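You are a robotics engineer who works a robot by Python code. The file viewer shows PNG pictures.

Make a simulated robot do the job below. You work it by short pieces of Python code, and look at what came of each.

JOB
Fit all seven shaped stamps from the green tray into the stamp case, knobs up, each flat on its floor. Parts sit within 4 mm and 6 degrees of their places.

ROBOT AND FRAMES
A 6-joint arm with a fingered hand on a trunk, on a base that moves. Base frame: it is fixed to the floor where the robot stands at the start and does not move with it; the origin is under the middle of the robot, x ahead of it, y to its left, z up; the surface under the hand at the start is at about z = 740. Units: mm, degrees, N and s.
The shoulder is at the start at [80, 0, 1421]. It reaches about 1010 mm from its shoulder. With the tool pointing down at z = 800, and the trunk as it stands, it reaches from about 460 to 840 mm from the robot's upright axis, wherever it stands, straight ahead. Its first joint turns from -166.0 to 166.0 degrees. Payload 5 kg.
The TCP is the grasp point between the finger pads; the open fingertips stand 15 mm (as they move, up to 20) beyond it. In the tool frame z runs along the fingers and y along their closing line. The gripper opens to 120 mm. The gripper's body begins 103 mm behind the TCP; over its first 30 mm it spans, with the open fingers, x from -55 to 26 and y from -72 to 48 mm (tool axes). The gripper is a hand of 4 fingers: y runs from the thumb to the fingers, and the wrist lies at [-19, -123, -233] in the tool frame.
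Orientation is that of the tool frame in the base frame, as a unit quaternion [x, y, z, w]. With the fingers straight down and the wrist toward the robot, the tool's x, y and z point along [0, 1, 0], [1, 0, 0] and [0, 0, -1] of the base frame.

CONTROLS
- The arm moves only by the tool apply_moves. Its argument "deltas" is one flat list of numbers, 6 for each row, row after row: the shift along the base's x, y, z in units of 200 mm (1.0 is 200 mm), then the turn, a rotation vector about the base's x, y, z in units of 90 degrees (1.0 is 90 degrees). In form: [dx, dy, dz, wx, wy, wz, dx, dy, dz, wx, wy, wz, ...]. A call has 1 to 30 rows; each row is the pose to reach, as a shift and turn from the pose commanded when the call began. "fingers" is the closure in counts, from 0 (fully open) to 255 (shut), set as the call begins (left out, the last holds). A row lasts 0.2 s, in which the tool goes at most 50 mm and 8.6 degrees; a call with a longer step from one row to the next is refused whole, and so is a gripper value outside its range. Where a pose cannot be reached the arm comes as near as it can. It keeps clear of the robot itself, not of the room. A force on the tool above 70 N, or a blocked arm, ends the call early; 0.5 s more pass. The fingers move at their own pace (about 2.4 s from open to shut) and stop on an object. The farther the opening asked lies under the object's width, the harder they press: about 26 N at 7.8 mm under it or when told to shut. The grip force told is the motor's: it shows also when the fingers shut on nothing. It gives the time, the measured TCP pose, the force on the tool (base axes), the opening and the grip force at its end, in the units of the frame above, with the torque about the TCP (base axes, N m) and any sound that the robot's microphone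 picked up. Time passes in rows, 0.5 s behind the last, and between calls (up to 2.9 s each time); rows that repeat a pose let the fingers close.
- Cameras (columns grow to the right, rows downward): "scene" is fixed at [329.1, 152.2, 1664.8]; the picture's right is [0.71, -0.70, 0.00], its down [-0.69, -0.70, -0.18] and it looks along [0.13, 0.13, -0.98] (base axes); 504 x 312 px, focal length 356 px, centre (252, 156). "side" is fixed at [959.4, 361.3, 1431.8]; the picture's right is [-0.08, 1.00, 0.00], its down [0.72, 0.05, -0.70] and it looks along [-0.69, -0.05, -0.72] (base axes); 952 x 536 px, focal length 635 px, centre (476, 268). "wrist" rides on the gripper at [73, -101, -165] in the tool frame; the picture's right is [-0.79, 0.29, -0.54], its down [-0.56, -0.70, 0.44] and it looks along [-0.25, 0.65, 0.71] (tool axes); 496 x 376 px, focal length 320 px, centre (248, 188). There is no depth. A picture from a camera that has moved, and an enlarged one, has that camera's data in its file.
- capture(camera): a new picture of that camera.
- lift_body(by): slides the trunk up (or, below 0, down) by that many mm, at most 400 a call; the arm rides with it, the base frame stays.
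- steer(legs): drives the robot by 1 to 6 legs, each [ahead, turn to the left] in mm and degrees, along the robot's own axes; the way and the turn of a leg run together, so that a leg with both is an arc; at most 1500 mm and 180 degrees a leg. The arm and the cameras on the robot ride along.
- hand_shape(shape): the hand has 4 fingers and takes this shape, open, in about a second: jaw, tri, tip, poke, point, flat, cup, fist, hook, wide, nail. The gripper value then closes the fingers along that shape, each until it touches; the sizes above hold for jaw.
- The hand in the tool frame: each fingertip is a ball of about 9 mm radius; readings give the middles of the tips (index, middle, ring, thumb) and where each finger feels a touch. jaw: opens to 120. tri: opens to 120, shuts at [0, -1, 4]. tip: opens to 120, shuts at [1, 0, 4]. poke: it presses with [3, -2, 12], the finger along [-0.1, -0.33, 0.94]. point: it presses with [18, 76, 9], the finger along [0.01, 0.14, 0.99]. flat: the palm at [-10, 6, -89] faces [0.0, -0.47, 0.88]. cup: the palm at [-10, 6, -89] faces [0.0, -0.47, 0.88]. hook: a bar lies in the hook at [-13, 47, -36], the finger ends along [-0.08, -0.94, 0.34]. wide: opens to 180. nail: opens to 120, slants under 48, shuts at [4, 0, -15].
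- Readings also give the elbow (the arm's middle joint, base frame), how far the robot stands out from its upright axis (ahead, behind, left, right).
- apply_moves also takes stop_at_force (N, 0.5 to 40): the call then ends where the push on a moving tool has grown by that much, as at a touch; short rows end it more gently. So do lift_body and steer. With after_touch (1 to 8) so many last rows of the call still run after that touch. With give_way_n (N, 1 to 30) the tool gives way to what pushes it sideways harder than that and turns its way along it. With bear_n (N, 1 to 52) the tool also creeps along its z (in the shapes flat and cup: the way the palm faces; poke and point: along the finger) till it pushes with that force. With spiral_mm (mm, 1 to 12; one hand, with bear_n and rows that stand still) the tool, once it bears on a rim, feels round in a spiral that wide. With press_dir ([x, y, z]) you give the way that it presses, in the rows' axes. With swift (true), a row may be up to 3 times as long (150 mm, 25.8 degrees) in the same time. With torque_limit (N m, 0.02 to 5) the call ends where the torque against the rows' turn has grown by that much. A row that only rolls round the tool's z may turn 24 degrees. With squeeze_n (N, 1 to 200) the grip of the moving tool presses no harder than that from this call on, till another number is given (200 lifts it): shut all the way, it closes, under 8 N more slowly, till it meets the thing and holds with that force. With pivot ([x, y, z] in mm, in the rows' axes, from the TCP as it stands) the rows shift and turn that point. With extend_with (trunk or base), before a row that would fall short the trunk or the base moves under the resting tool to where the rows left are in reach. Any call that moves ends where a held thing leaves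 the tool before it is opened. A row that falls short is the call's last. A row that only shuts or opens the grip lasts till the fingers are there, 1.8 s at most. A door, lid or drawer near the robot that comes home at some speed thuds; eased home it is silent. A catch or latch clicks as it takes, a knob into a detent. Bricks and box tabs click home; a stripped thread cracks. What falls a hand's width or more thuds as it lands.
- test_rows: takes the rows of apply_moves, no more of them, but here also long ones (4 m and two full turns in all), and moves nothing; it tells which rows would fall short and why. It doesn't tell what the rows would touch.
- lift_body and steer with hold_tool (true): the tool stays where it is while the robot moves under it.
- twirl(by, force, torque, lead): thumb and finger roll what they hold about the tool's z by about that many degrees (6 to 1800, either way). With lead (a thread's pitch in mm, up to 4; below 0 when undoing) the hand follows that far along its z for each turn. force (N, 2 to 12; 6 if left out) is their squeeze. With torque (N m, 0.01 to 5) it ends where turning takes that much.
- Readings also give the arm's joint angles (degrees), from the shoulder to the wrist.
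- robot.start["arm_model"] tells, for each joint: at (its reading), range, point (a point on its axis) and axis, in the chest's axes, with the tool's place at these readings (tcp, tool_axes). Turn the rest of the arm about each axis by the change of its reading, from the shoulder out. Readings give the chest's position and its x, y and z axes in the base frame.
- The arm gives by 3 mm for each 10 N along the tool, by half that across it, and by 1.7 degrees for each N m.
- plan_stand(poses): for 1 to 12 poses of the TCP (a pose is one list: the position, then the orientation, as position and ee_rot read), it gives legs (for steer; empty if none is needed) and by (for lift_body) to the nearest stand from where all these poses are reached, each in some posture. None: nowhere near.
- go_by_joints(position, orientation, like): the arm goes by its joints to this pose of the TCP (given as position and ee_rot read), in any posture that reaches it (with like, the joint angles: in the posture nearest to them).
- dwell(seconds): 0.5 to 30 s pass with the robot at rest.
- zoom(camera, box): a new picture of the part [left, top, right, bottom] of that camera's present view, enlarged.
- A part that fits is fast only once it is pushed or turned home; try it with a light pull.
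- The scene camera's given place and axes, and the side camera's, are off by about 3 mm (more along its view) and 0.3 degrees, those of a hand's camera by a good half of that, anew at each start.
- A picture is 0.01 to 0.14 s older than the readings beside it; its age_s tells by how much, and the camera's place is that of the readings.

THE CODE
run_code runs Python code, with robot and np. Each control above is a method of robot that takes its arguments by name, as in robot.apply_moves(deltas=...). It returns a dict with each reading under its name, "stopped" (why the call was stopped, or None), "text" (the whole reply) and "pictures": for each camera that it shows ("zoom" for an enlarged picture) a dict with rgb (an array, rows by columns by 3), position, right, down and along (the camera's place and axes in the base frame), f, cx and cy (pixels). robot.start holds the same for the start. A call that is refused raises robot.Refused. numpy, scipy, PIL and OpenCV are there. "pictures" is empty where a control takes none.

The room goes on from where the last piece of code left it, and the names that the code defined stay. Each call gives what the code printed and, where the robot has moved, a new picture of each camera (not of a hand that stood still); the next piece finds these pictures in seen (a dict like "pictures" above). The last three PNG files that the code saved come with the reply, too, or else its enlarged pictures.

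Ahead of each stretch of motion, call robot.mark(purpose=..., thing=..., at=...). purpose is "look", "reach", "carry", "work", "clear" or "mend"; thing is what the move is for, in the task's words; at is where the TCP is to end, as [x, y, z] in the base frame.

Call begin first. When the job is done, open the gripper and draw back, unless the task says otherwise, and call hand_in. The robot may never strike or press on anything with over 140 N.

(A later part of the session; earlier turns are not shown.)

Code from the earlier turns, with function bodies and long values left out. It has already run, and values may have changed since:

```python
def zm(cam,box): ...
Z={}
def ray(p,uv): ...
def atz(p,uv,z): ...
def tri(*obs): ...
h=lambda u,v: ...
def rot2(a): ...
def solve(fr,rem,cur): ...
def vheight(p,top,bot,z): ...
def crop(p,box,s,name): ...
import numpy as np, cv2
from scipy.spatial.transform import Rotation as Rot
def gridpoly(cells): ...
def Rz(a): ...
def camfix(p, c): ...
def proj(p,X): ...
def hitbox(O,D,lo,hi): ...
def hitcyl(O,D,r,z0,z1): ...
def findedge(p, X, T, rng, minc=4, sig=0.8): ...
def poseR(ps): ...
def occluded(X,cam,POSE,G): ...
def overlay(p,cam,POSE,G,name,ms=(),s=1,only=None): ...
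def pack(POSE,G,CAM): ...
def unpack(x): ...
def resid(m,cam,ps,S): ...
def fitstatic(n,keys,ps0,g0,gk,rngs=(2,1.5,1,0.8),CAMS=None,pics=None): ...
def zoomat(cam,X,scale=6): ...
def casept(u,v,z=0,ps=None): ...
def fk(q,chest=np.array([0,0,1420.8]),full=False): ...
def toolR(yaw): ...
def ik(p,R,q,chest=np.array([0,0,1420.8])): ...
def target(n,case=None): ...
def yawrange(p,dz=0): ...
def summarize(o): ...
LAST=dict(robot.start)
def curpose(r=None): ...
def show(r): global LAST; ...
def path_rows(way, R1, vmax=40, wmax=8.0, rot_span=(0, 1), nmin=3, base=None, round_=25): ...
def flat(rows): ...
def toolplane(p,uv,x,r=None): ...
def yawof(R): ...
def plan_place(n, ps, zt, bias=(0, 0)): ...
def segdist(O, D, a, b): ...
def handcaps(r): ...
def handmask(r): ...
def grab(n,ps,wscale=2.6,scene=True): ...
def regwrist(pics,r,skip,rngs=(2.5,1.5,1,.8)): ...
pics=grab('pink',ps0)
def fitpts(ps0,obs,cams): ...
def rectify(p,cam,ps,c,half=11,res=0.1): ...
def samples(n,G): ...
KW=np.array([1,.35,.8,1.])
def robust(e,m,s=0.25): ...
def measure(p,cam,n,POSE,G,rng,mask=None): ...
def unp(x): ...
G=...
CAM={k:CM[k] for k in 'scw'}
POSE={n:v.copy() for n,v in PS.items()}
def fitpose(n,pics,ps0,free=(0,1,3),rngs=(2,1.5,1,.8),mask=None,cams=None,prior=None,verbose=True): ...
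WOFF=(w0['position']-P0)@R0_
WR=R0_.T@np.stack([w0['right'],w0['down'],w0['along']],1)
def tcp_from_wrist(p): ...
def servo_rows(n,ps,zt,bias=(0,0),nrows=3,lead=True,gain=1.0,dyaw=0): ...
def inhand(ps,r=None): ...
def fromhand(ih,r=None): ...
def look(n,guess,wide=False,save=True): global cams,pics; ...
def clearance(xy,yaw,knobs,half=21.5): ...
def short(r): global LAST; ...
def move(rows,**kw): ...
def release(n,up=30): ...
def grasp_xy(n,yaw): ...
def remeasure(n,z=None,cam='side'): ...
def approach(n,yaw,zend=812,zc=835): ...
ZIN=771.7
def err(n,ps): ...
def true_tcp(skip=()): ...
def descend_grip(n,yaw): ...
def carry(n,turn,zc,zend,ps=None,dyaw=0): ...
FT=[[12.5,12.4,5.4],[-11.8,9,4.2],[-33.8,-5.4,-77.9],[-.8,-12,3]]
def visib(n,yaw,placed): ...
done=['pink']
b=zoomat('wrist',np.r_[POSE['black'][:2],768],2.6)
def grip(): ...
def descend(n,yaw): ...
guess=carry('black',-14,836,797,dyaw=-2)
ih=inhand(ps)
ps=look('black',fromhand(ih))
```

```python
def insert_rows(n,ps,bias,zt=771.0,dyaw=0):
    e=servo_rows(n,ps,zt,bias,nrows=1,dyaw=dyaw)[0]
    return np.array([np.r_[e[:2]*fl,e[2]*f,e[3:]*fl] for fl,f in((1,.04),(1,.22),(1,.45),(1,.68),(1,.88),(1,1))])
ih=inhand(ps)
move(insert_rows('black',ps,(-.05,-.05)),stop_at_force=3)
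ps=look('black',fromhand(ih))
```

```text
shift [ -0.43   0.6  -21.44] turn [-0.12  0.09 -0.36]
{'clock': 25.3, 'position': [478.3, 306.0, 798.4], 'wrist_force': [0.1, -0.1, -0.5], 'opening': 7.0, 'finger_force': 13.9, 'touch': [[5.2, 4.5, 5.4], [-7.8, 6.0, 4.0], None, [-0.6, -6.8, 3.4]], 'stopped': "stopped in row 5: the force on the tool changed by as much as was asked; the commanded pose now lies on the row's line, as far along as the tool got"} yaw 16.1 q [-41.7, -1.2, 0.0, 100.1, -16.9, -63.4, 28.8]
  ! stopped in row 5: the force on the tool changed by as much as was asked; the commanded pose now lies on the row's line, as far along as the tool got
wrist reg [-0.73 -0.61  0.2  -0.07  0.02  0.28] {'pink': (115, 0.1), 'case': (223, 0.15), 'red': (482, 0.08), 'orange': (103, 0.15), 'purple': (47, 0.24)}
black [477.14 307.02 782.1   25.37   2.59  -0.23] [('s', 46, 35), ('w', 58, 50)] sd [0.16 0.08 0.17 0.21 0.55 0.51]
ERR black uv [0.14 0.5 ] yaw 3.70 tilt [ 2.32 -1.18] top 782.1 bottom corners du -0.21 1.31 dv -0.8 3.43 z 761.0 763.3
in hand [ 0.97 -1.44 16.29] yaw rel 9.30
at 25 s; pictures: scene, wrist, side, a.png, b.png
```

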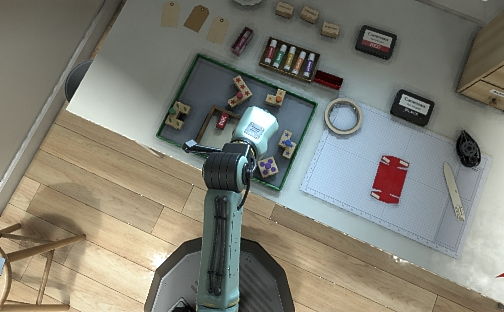

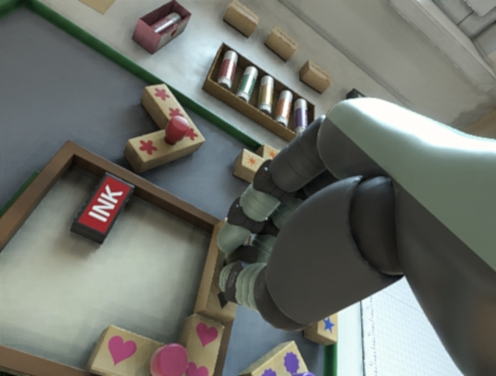

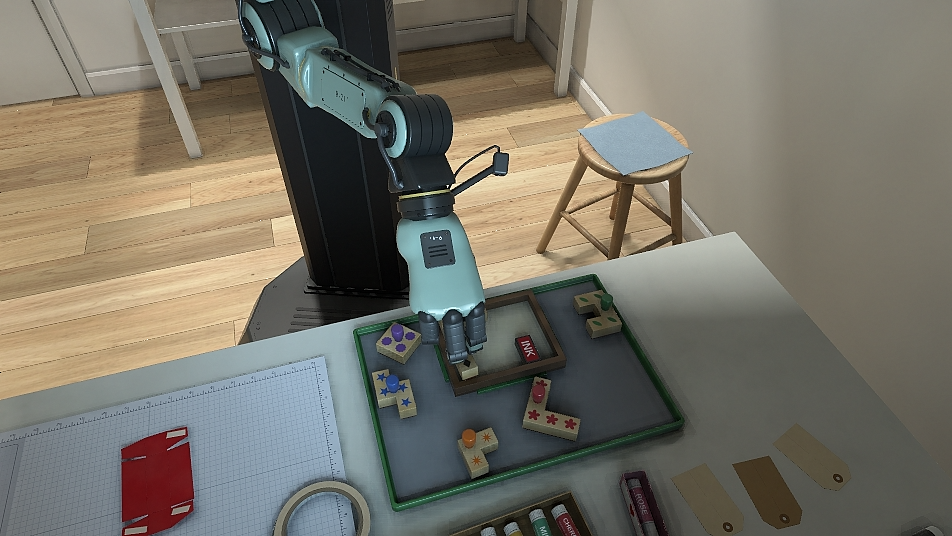

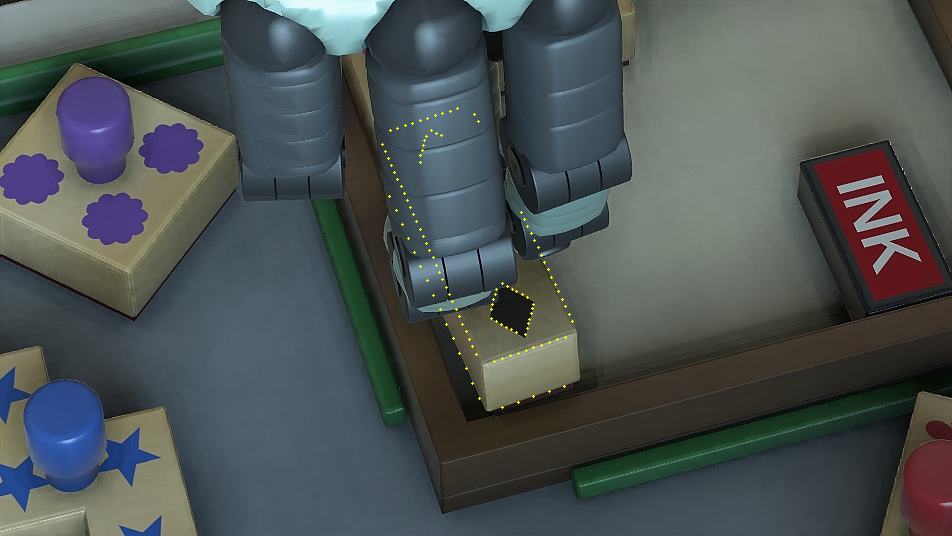

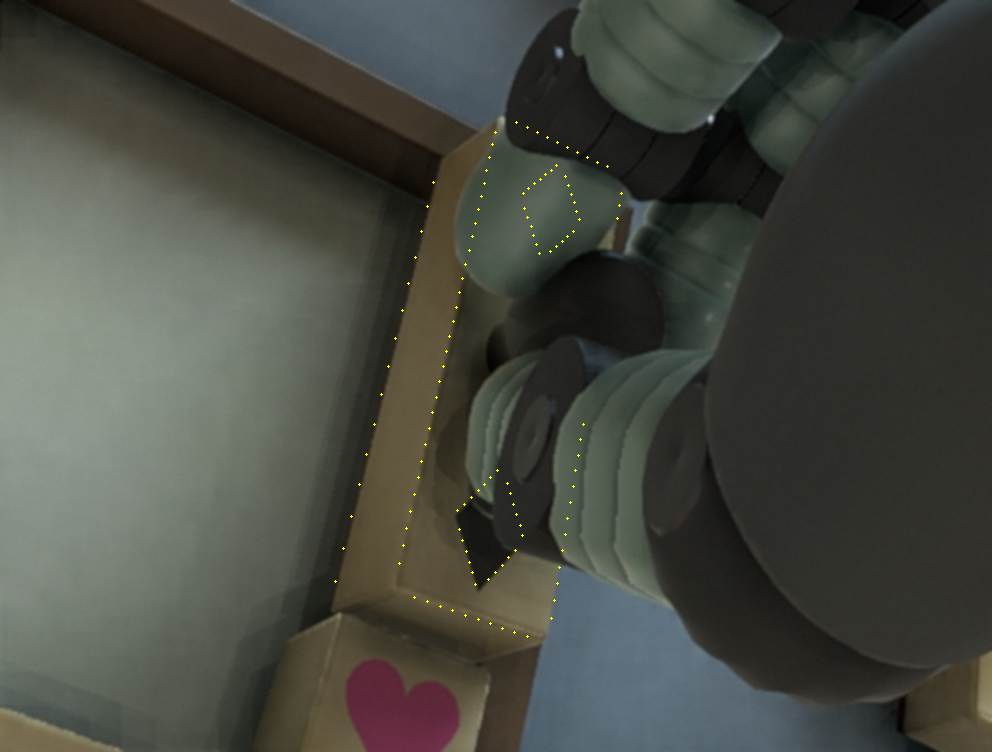

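```python
def recase(show_=False):
    pc={}
    for i,(a_,b_) in enumerate([(-1,-1),(-1,1),(1,1),(1,-1)]):
        pc['s%d'%i]=zoomat('side',casept(a_*40,b_*45))
    pc['c']=zoomat('scene',casept(0,0),4)
    q,ms,_=fitpose('case',{k:v for k,v in pc.items() if k[0]=='s'},POSE['case'],mask=handmask(LAST),rngs=(1.5,1,.7))
    q2,ms,_=fitpose('ink',{'s':pc['s2']},POSE['ink'],mask=handmask(LAST),rngs=(1.5,1,.7))
    print('case change uv',(q-POSE['case'])[:2]@rot2(q[3]),(q-POSE['case'])[3],'ink',(q2-POSE['ink'])[:2]@rot2(q[3]))
    return q,q2,pc
q,q2,pc=recase()
cw=regwrist(pics,LAST,['black','pink','case'])
cs={k:camfix(p,cw) for k,p in pics.items() if k[0]=='w'}
q3=fitpose('pink',{k:pics[k] for k in cs},POSE['pink'],cams=cs,mask=handmask(LAST))[0];err('pink',q3)
q4=fitpose('case',{k:pics[k] for k in cs},POSE['case'],cams=cs,mask=handmask(LAST))[0]
Pt,Rt=true_tcp(['black']);print((ps[:3]-Pt)@Rt,LAST['fingertips'])
overlay(pc['s3'],camfix(pc['s3'],CAM['s']),POSE,G,'a.png',s=2)
```

```text
case [436.88 349.3  765.    21.83] [('s0', 64, 46), ('s1', 133, 109), ('s2', 175, 120), ('s3', 138, 89)] sd [0.03 0.02 0.03]
ink [455.3  392.21 764.87  21.82] [('s', 60, 60)] sd [0.09 0.06 0.32]
case change uv [ 0.34 -0.34] 0.160166277439302 ink [ 0.22 -0.24]
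wrist reg [-0.11 -0.61  0.69 -0.04 -0.1   0.2 ] {'red': (486, 0.09), 'orange': (101, 0.1), 'purple': (47, 0.05)}
pink [407.86 302.3  771.7   21.77] [('w', 43, 38), ('w4', 71, 59)] sd [0.04 0.05 0.1 ]
ERR pink uv [ 0.01 -0.3 ] yaw 0.10 tilt [0. 0.] top 771.7 bottom corners du -0.04 0.07 dv -0.32 -0.24 z 751.7 751.7
case [436.87 349.18 765.    21.95] [('w', 35, 25), ('w0', 6, 6), ('w2', 120, 92), ('w3', 38, 29), ('w4', 20, 19), ('w5', 3, 3)] sd [0.04 0.04 0.05]
wrist reg [-0.81 -0.71  0.18 -0.08  0.04  0.26] {'red': (482, 0.08), 'case': (203, 0.14), 'orange': (103, 0.15), 'pink': (149, 0.1), 'purple': (60, 0.25)}
tcp [477.38 306.16 800.26] read [478.3 306.  798.4]
[ 0.64 -0.69 18.17] [[11.2, 8.8, 3.7], [-12.4, 10.1, 3.5], [-33.2, -5.1, -76.6], [-0.8, -14.6, 2.5]]
at 25 s; pictures: a.png
```

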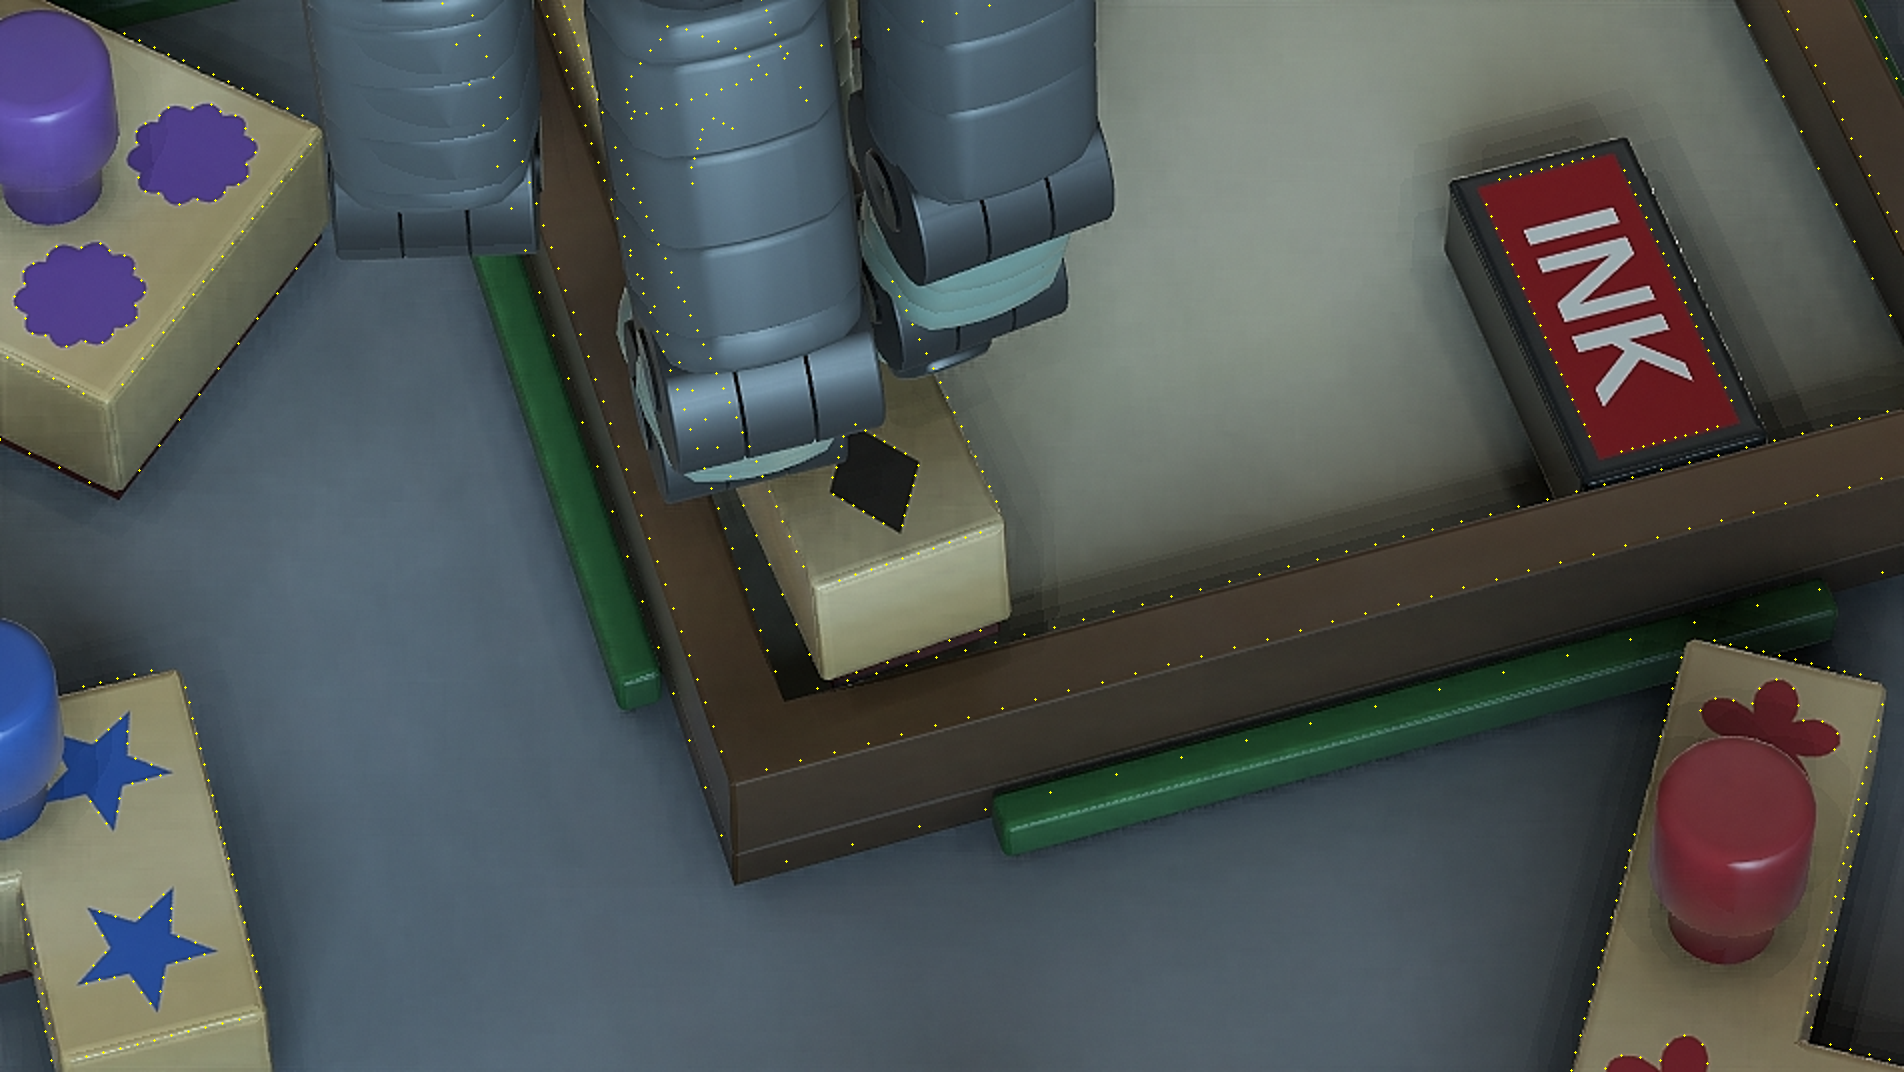

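```python
POSE['case']=np.array([436.87,349.26,765.,21.86]);POSE['ink']=q2;POSE['pink']=q3;err('pink',q3)
ps=look('black',ps,save=False)
robot.mark(purpose='mend',thing='black stamp',at=[477,307,800])
ih=inhand(ps)
move(servo_rows('black',ps,782.3,bias=(-.2,.9),nrows=2))
ps=look('black',fromhand(ih))
```

```text
ERR pink uv [-0.41  0.22] yaw -0.09 tilt [0. 0.] top 771.7 bottom corners du -0.46 -0.36 dv 0.17 0.24 z 751.7 751.7
wrist reg [-0.03 -0.75  0.68 -0.07 -0.11  0.2 ] {'pink': (114, 0.08), 'case': (218, 0.09), 'red': (486, 0.09), 'orange': (102, 0.11), 'purple': (47, 0.05)}
black [477.39 307.01 782.44  25.48   2.63  -0.2 ] [('s', 46, 35), ('w', 58, 51)] sd [0.16 0.08 0.17 0.21 0.55 0.52]
ERR black uv [-0.12  0.7 ] yaw 3.62 tilt [ 2.37 -1.16] top 782.4 bottom corners du -0.46 1.02 dv -0.54 3.59 z 761.3 763.6
in hand [ 0.9  -1.18 15.95] yaw rel 9.40
shift [-0.11  0.83 -0.12] turn [-2.62  0.28 -3.62]
{'clock': 26.0, 'position': [478.4, 306.0, 798.8], 'wrist_force': [-0.8, -0.2, -0.5], 'opening': 6.8, 'finger_force': 13.9, 'touch': [[5.8, 5.1, 5.2], [-5.6, 5.7, 3.2], None, [-0.8, -7.1, 2.7]]} yaw 12.4 q [-44.1, 0.5, 0.0, 98.8, -21.9, -67.7, 33.9]
wrist reg [ 0.21 -0.13  0.79 -0.09 -0.03  0.23] {'pink': (101, 0.08), 'case': (201, 0.1), 'red': (457, 0.09), 'orange': (155, 0.1), 'purple': (40, 0.06)}
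black [477.47 305.96 782.93  20.94  -0.81  -0.15] [('s', 45, 36), ('w', 56, 45)] sd [0.16 0.09 0.17 0.23 0.53 0.55]
ERR black uv [-0.44 -0.3 ] yaw -0.92 tilt [-0.81  0.16] top 782.9 bottom corners du -0.67 -0.33 dv -1.1 -0.06 z 762.7 763.2
in hand [ 0.65 -1.27 15.83] yaw rel 8.58
at 26 s; pictures: scene, wrist, side, a.png, b.png
```

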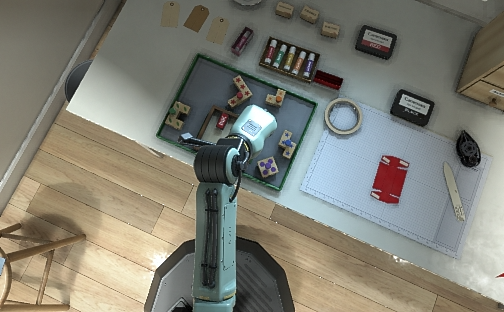

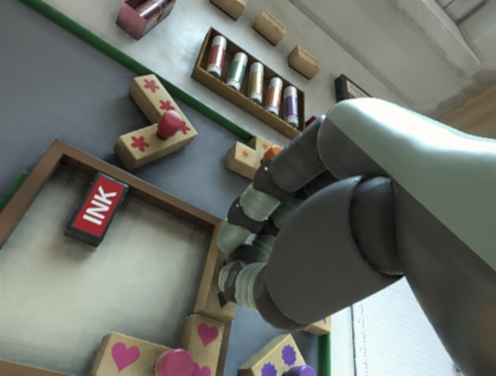

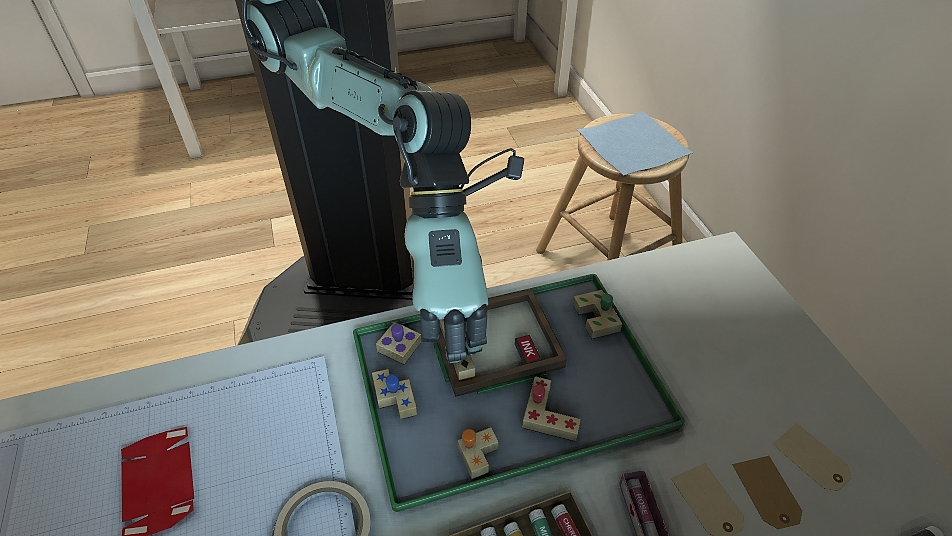

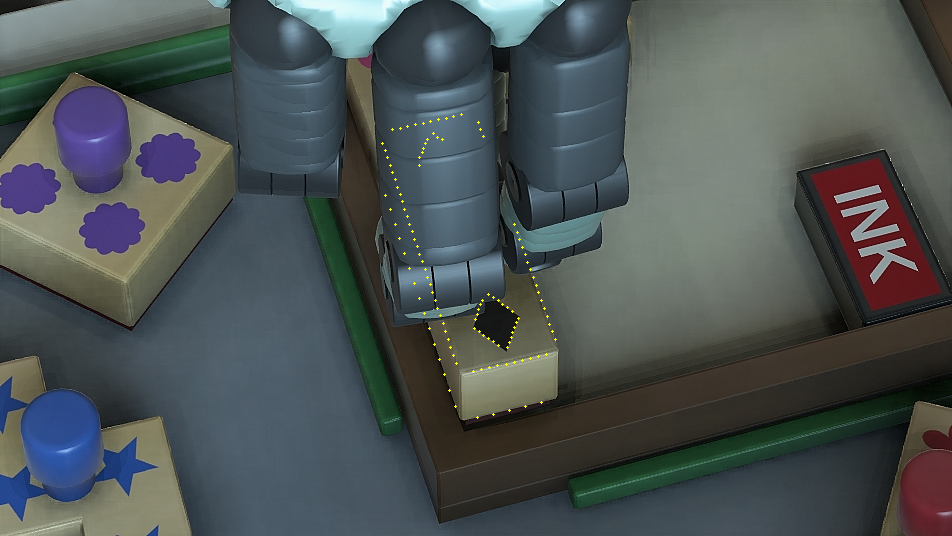

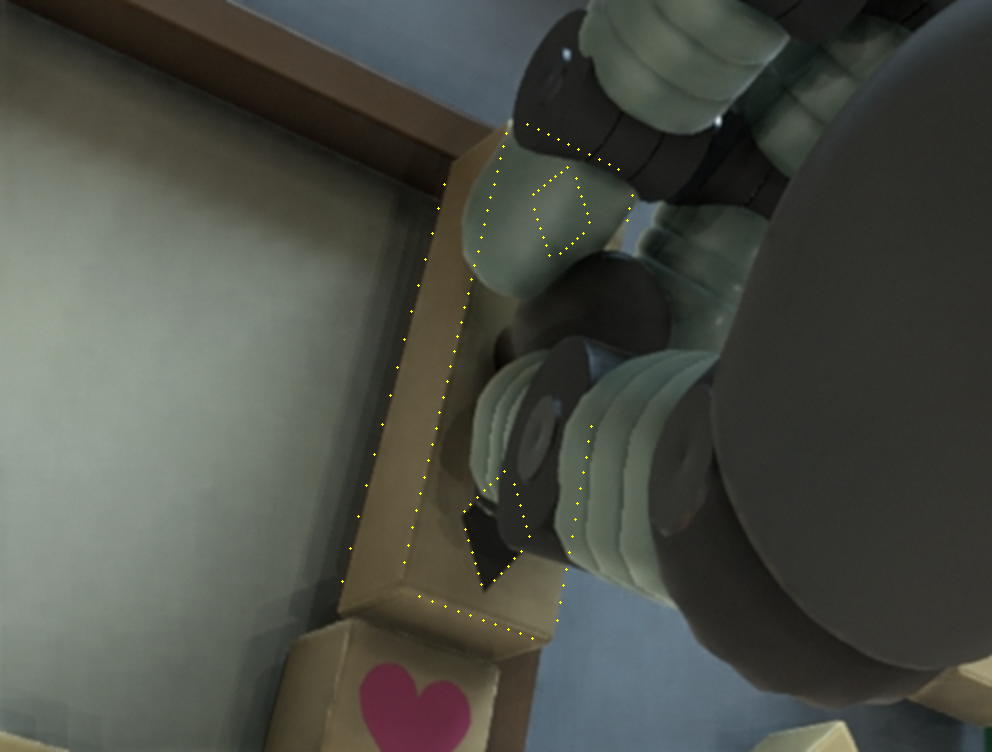

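```python
robot.mark(purpose='carry',thing='black stamp',at=[477,307,789])
ih=inhand(ps)
e=servo_rows('black',ps,771.0,(-.2,.6),nrows=1)[0]
move([np.r_[e[:2],e[2]*f,e[3:]] for f in(.02,.25,.55,.85,1)],stop_at_force=3)
ps=look('black',fromhand(ih))
```

```text
shift [ -0.06   0.71 -11.93] turn [0.81 0.16 0.92]
{'clock': 27.9, 'position': [478.7, 308.6, 788.6], 'wrist_force': [0.1, -0.1, -0.1], 'opening': 6.8, 'finger_force': 13.9, 'touch': [[6.5, 4.3, 5.3], [-6.0, 5.8, 4.3], None, [-1.1, -6.7, 2.8]], 'stopped': "stopped in row 5: the force on the tool changed by as much as was asked; the commanded pose now lies on the row's line, as far along as the tool got"} yaw 13.1 q [-43.4, 0.2, 0.0, 97.2, -20.6, -65.1, 33.3]
  ! stopped in row 5: the force on the tool changed by as much as was asked; the commanded pose now lies on the row's line, as far along as the tool got
wrist reg [-0.35  0.62  0.42 -0.05 -0.07  0.11] {'pink': (107, 0.08), 'case': (218, 0.09), 'red': (497, 0.08), 'orange': (163, 0.12), 'purple': (47, 0.06)}
black [477.94 307.38 771.8   22.16   0.6   -0.5 ] [('s', 38, 33), ('w', 56, 48)] sd [0.26 0.1  0.23 0.34 0.8  0.82]
ERR black uv [0.53 0.84] yaw 0.30 tilt [ 0.37 -0.69] top 771.8 bottom corners du 0.71 0.82 dv 0.8 1.14 z 751.3 752.3
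in hand [-0.76 -1.34 16.79] yaw rel 9.08
at 28 s; pictures: scene, wrist, side, a.png, b.png
```

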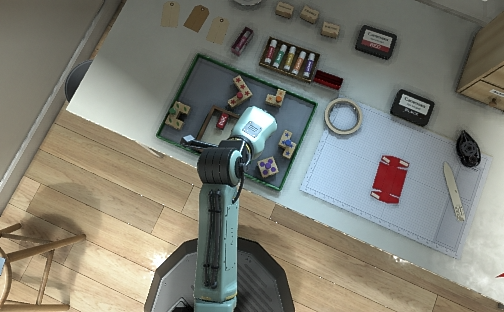

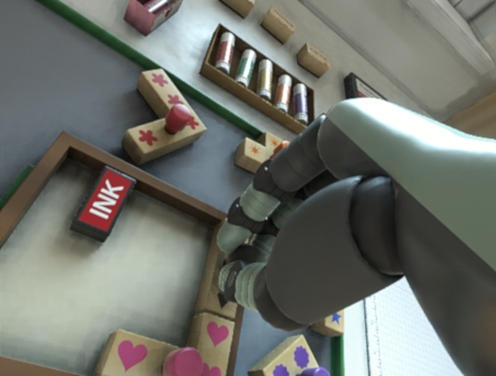

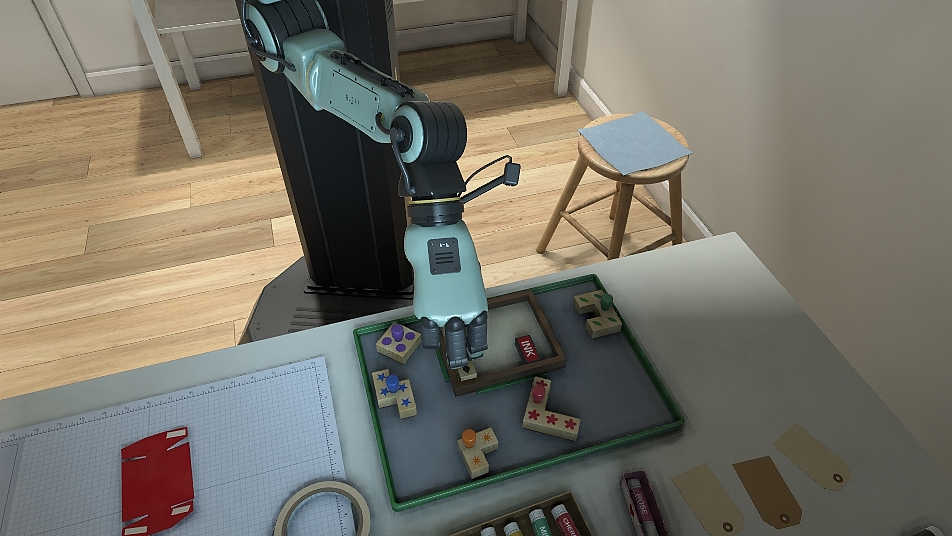

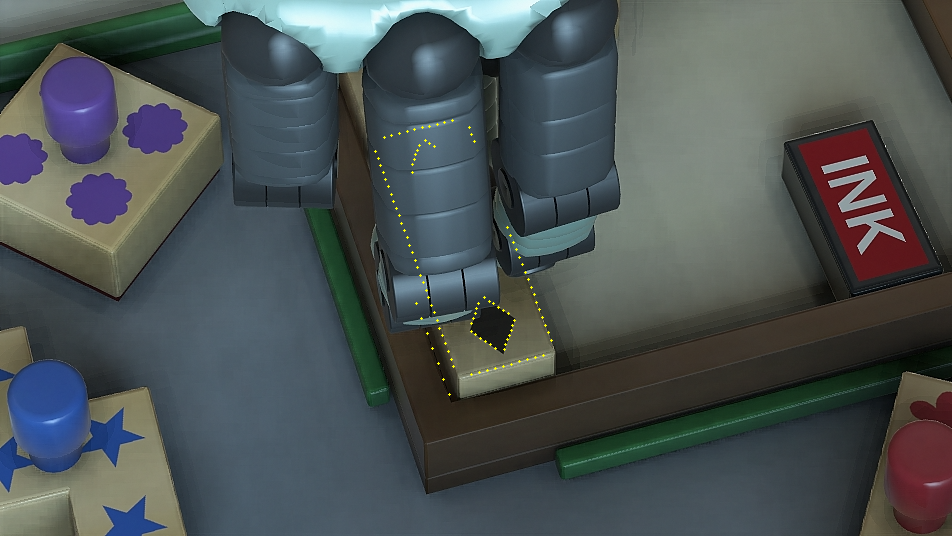

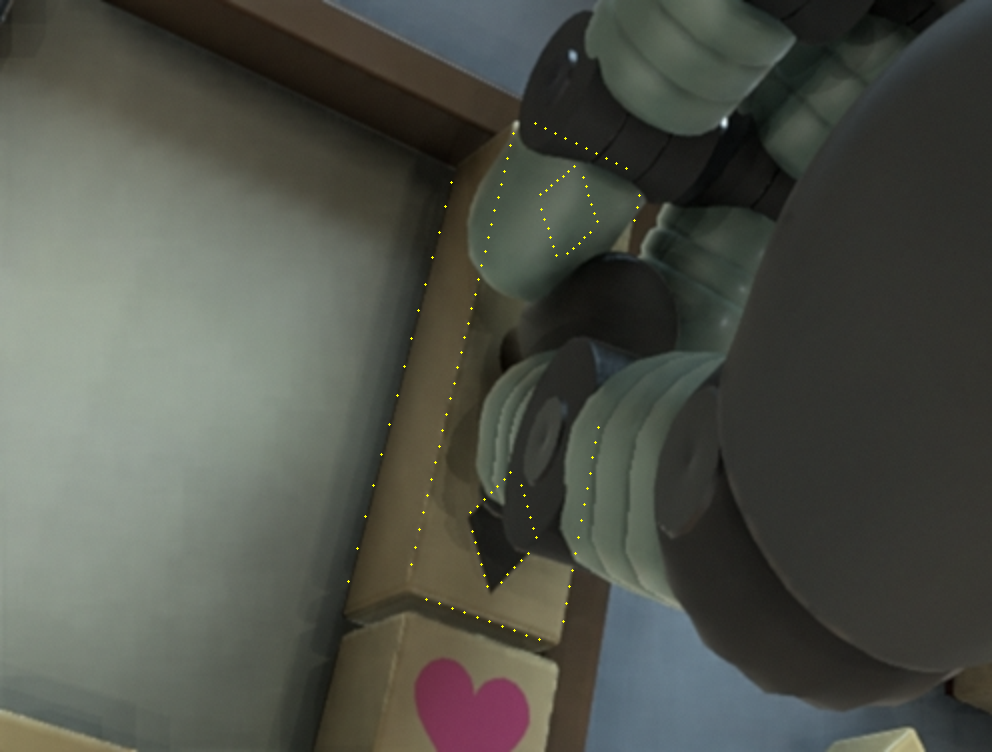

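```python
ih=inhand(ps)
def slide(n,ps,bias,dz=0.0):
    T=target(n);d=T[:2]+rot2(POSE['case'][3])@np.array(bias)-ps[:2];a=(T[3]-ps[3]+180)%360-180;print('slide',d,a)
    return move([[d[0]/200,d[1]/200,dz/200,0,0,a/90]],stop_at_force=4)
slide('black',ps,(.1,-.7))
ps=look('black',fromhand(ih))
```

```text
slide [ 0.18 -1.59] -0.3013027061377045
{'clock': 28.4, 'position': [478.3, 305.9, 789.1], 'wrist_force': [-0.1, -0.1, -0.3], 'opening': 6.8, 'finger_force': 13.7, 'touch': [[5.9, 4.8, 5.4], [-6.2, 6.6, 3.6], None, [-0.8, -7.7, 3.1]]} yaw 13.1 q [-43.3, 0.1, 0.0, 97.4, -20.5, -65.1, 33.2]
wrist reg [-0.49 -0.33  0.92 -0.09 -0.13  0.16] {'pink': (112, 0.07), 'case': (216, 0.08), 'red': (489, 0.08), 'orange': (166, 0.11), 'purple': (41, 0.06)}
black [477.92 306.15 771.77  22.01   0.6   -0.32] [('s', 36, 33), ('w', 57, 48)] sd [0.28 0.11 0.25 0.36 0.88 0.88]
ERR black uv [ 0.04 -0.3 ] yaw 0.15 tilt [ 0.44 -0.52] top 771.8 bottom corners du 0.2 0.25 dv -0.23 -0.06 z 751.4 752.1
in hand [ 0.59 -0.66 17.31] yaw rel 8.93
at 28 s; pictures: scene, wrist, side, a.png, b.png
```

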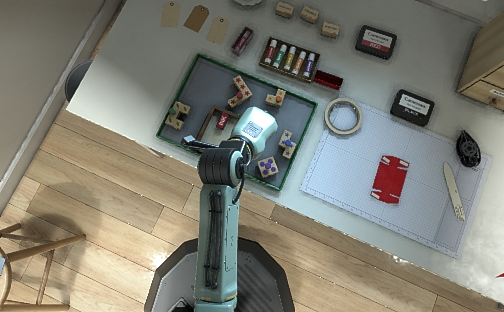

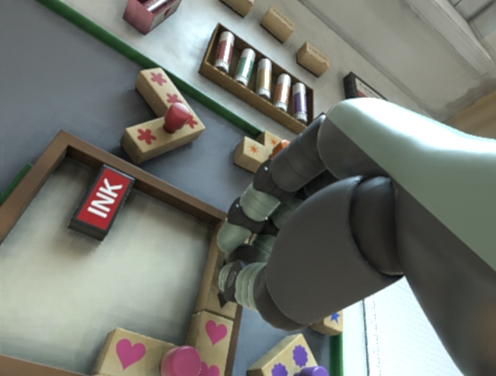

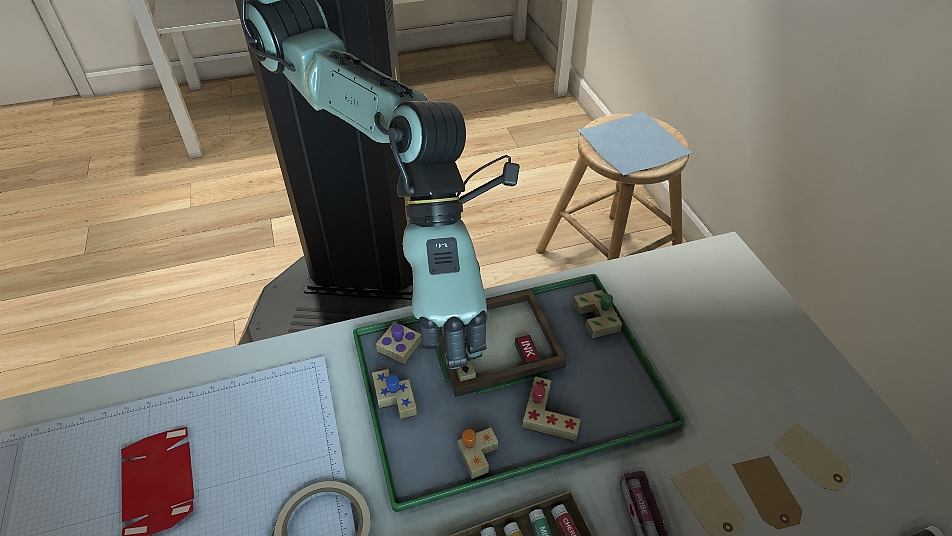

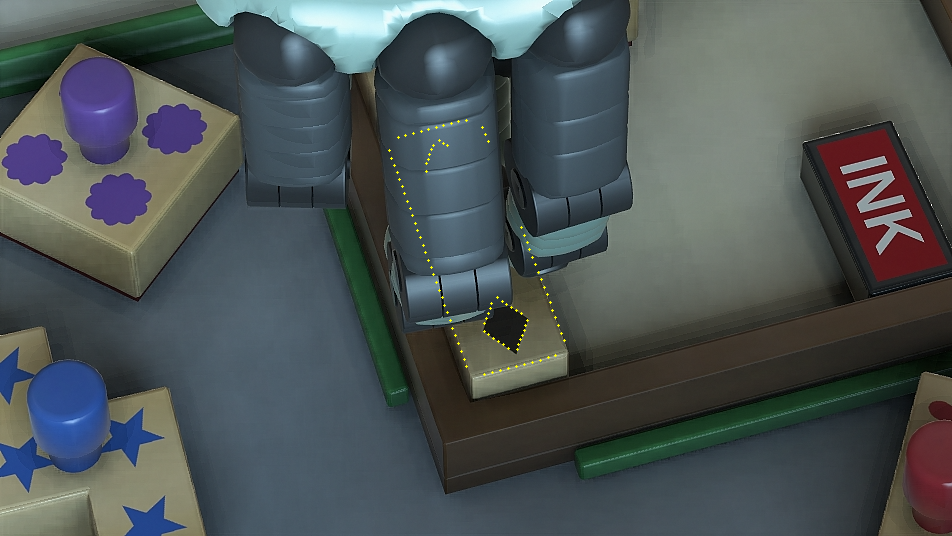

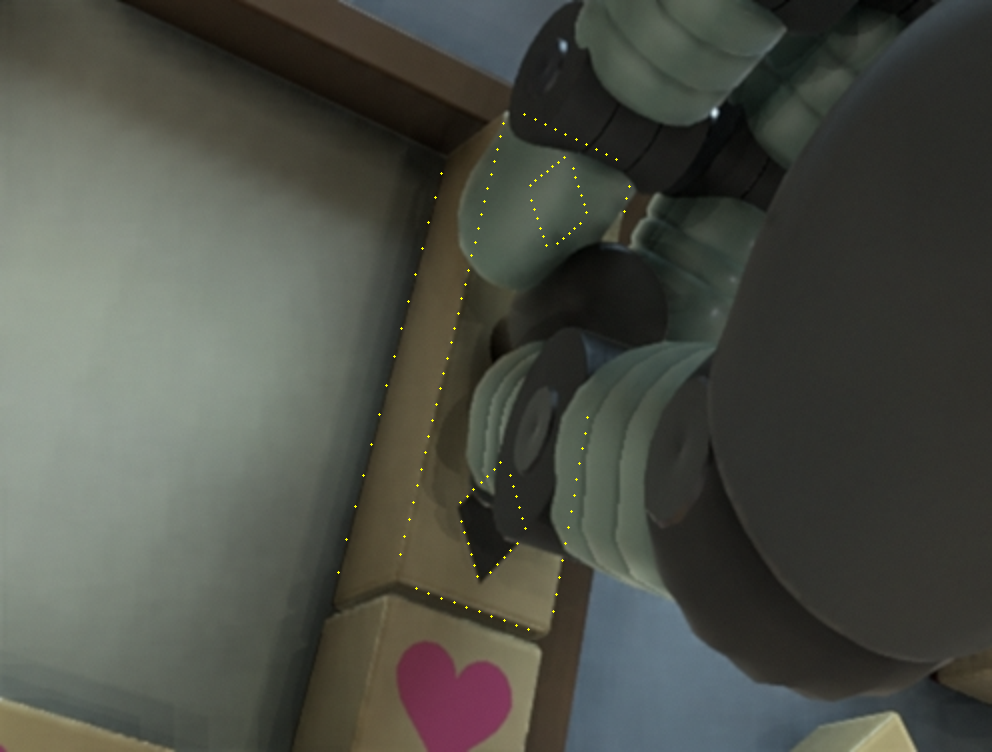

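```python
def settle(n,cams_=('side','scene')):
    g=np.r_[POSE[n][:2],ZIN,POSE[n][3],0,0];pc={('s' if c=='side' else 'c'):zoomat(c,g[:3]) for c in cams_}
    q=fitpose(n,pc,g,free=range(6),mask=handmask(LAST),prior=(g,np.array([3,3,1,5,2,2.])))[0];err(n,q)
    q=fitpose(n,pc,np.r_[q[:2],ZIN,q[3]],mask=handmask(LAST),rngs=(1.2,.8),verbose=False)[0];POSE[n]=q;err(n,q);return pc
release('black')
approach('orange',-45,zc=832)
q,p=remeasure('orange');overlay(p,camfix(p,CAM['s']),POSE,G,'a.png',only=['orange'])
pc=settle('black');overlay(pc['s'],camfix(pc['s'],CAM['s']),POSE,G,'b.png',only=['black','pink','case'])
```

```text
{'clock': 30.9, 'position': [477.2, 307.4, 820.4], 'wrist_force': [-0.2, -0.2, -0.5], 'opening': 28.6, 'finger_force': 0.0} yaw 13.1 q [-43.3, 0.3, 0.0, 102.2, -19.8, -69.7, 31.3]
{'clock': 33.5, 'position': [596.8, 325.7, 810.3], 'wrist_force': [-0.1, 0.2, -0.3], 'opening': 28.6, 'finger_force': 0.1} yaw -45.0 q [-43.8, 30.0, 0.0, 59.1, -37.2, -88.4, 89.7]
orange [597.72 327.53 765.7   27.49] [('s', 126, 109)] sd [0.06 0.04 0.13]
   change [ 0.01  0.02  0.   -0.01]
black [477.53 306.   771.65  21.84  -0.38   0.  ] [('c', 93, 82)] sd [0.17 0.18 0.97 0.11 1.37 0.77]
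ERR black uv [-0.38 -0.29] yaw -0.02 tilt [-0.35  0.14] top 771.7 bottom corners du -0.43 -0.42 dv -0.42 -0.4 z 751.5 751.8
ERR black uv [-0.4 -0.3] yaw -0.04 tilt [0. 0.] top 771.7 bottom corners du -0.41 -0.39 dv -0.32 -0.28 z 751.7 751.7
at 33 s; pictures: scene, wrist, side, a.png, b.png
```

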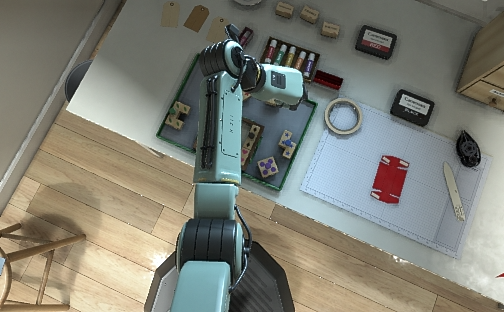

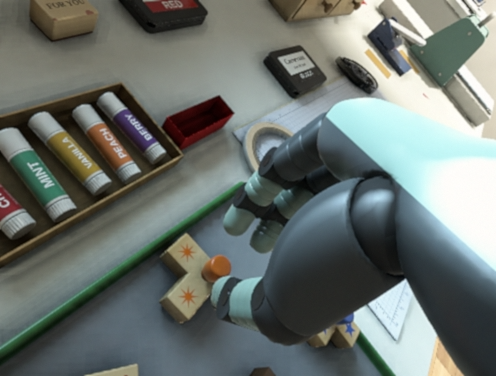

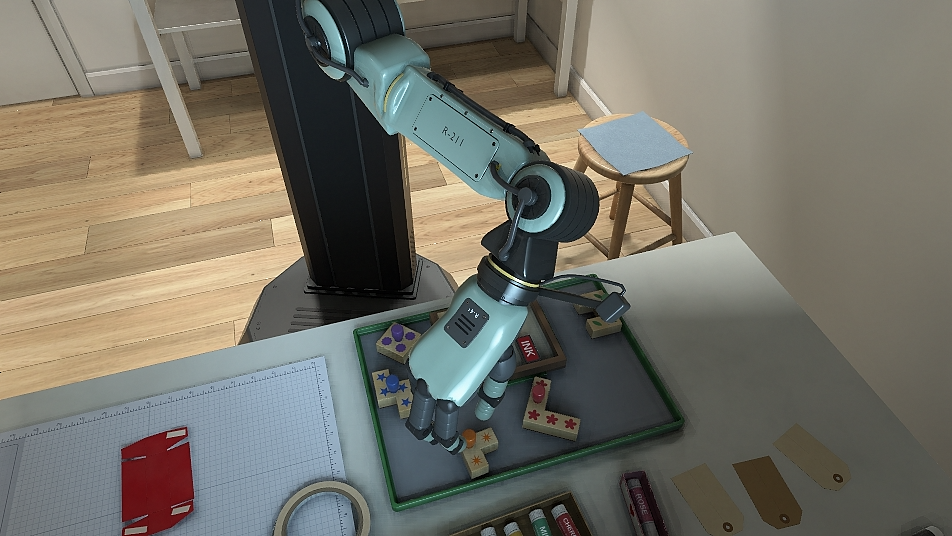

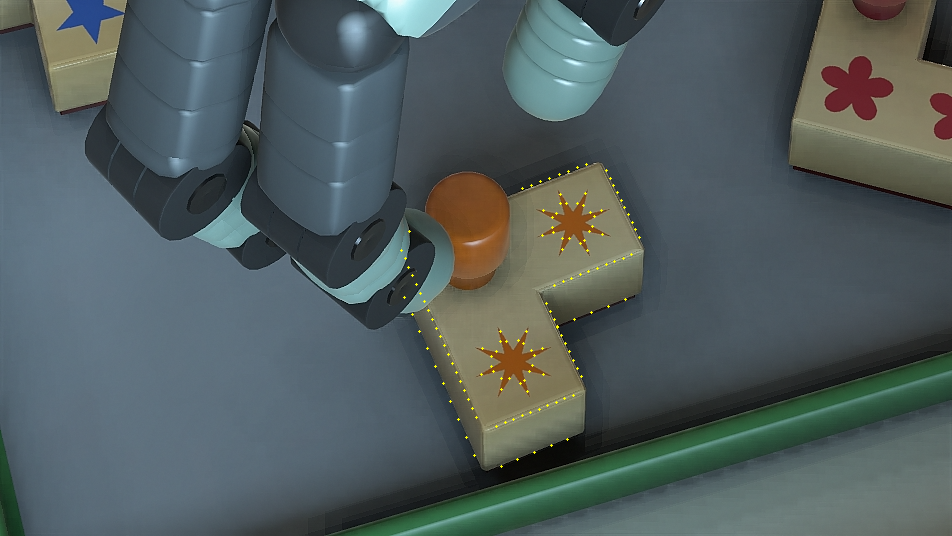

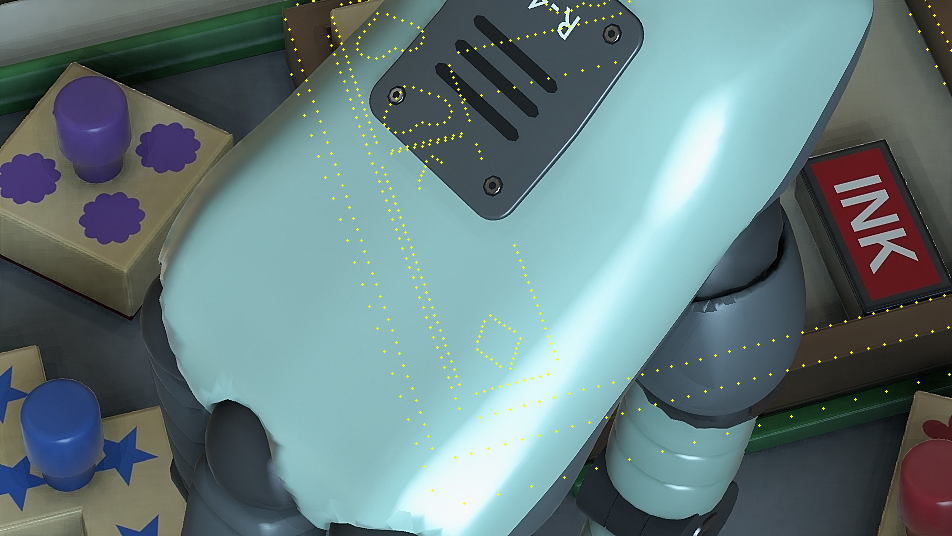

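```python
KOFF=np.array([0.,0.3])
def carry(n,turn,zc,zend,bias=(0,0),span=(.12,.88)):
    ps=POSE[n];p1,R1=plan_place(n,ps,zend,bias);P,R=curpose()
    Pt,Rt=true_tcp();ih=((ps[:3]-Pt)@R,R.T@poseR(ps))
    a=(yawof(R1)-yawof(R)-turn+180)%360-180+turn
    T=target(n);p1=np.r_[T[:2]+rot2(POSE['case'][3])@np.array(bias,float),zend]-Rz(a)@R@np.array([0,0.2,ih[0][2]]);print('to',p1,'turn',a,'ih',ih[0])
    robot.mark(purpose='carry',thing=n+' stamp',at=[float(p1[0]),float(p1[1]),790])
    rows=path_rows([np.r_[Pt[:2],zc],np.r_[p1[:2],zc],p1],(np.radians([0,0,a]),),vmax=32,wmax=8.2,rot_span=span,round_=16,base=(Pt,R))
    t=robot.test_rows(deltas=flat(rows));assert 'every row is in reach' in t['text'] and len(rows)<=30,t['text']
    move(rows);print(len(rows),LAST['fingertips']);return fromhand((np.array([0,.2,ih[0][2]]),ih[1]))
dd=descend('orange',-45);print(dd)
assert dd<2.5
grip()
guess=carry('orange',174,843,796.5,bias=(1.2,1.2))
ps=look('orange',guess,wide=True)
```

```text
wrist reg [ 0.47 -0.22  1.29 -0.04 -0.    0.18] {'orange': (264, 0.07)}
tcp [596.31 323.9  811.03] read [596.8 325.7 810.3]
d [  1.19   3.82 -27.23]
{'clock': 34.5, 'position': [598.3, 330.0, 784.0], 'wrist_force': [-0.5, -0.7, 0.0], 'opening': 28.6, 'finger_force': 0.2} yaw -44.8 q [-43.8, 31.6, 0.0, 51.9, -36.9, -83.8, 93.0]
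orange [597.59 329.14 765.7   27.95] [('w', 59, 35)] sd [0.21 0.11 0.36]
1.633983447103993
{'clock': 36.6, 'position': [598.2, 330.0, 783.7], 'wrist_force': [0.0, 0.6, -0.9], 'opening': 6.6, 'finger_force': 14.0, 'touch': [[4.7, 4.0, 4.0], [-6.9, 6.8, 3.4], None, [-1.4, -6.3, 2.5]]} yaw -44.8 q [-43.9, 31.6, 0.0, 51.8, -36.9, -83.8, 93.1]
[[10.6, 7.2, 3.8], [-10.9, 12.2, 3.8], [-33.4, -7.4, -75.5], [-0.3, -13.7, 3.6]]
wrist reg [ 0.39 -0.31  1.31 -0.01 -0.02  0.17] {'orange': (121, 0.25)}
tcp [598.45 328.57 783.04] read [598.2 330.  783.7]
to [413.12 352.78 813.84] turn 174.36147919236944 ih [-1.32  0.32 17.34]
{'clock': 42.5, 'position': [414.1, 353.3, 814.4], 'wrist_force': [-0.7, 0.3, 1.0], 'opening': 6.5, 'finger_force': 14.2, 'touch': [[4.8, 4.1, 4.3], [-6.8, 6.8, 5.2], None, [-0.8, -6.6, 3.0]]} yaw 129.3 q [-32.7, 18.1, 0.0, 78.7, 37.0, -99.7, -91.0]
27 [[10.6, 5.9, 4.4], [-11.7, 12.4, 4.0], [-33.1, -4.3, -77.5], [-0.3, -13.7, 3.6]]
wrist reg [-0.58 -1.88  1.09  0.15 -0.08  0.25] {'pink': (36, 0.08), 'case': (228, 0.07), 'black': (7, 0.28), 'red': (4, 0.58)}
orange [ 413.    353.18  797.51 -161.19   -1.43   -1.19] [('s', 43, 34), ('w', 70, 63)] sd [0.08 0.09 0.17 0.21 0.48 0.49]
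ERR orange uv [1.3  1.53] yaw -3.05 tilt [-1.77 -0.57] top 797.5 bottom corners du -0.25 2.11 dv 0.34 2.66 z 776.8 778.6
in hand [ 0.87  0.66 16.89] yaw rel -290.46
at 43 s; pictures: scene, wrist, side, c.png, a.png, b.png
```

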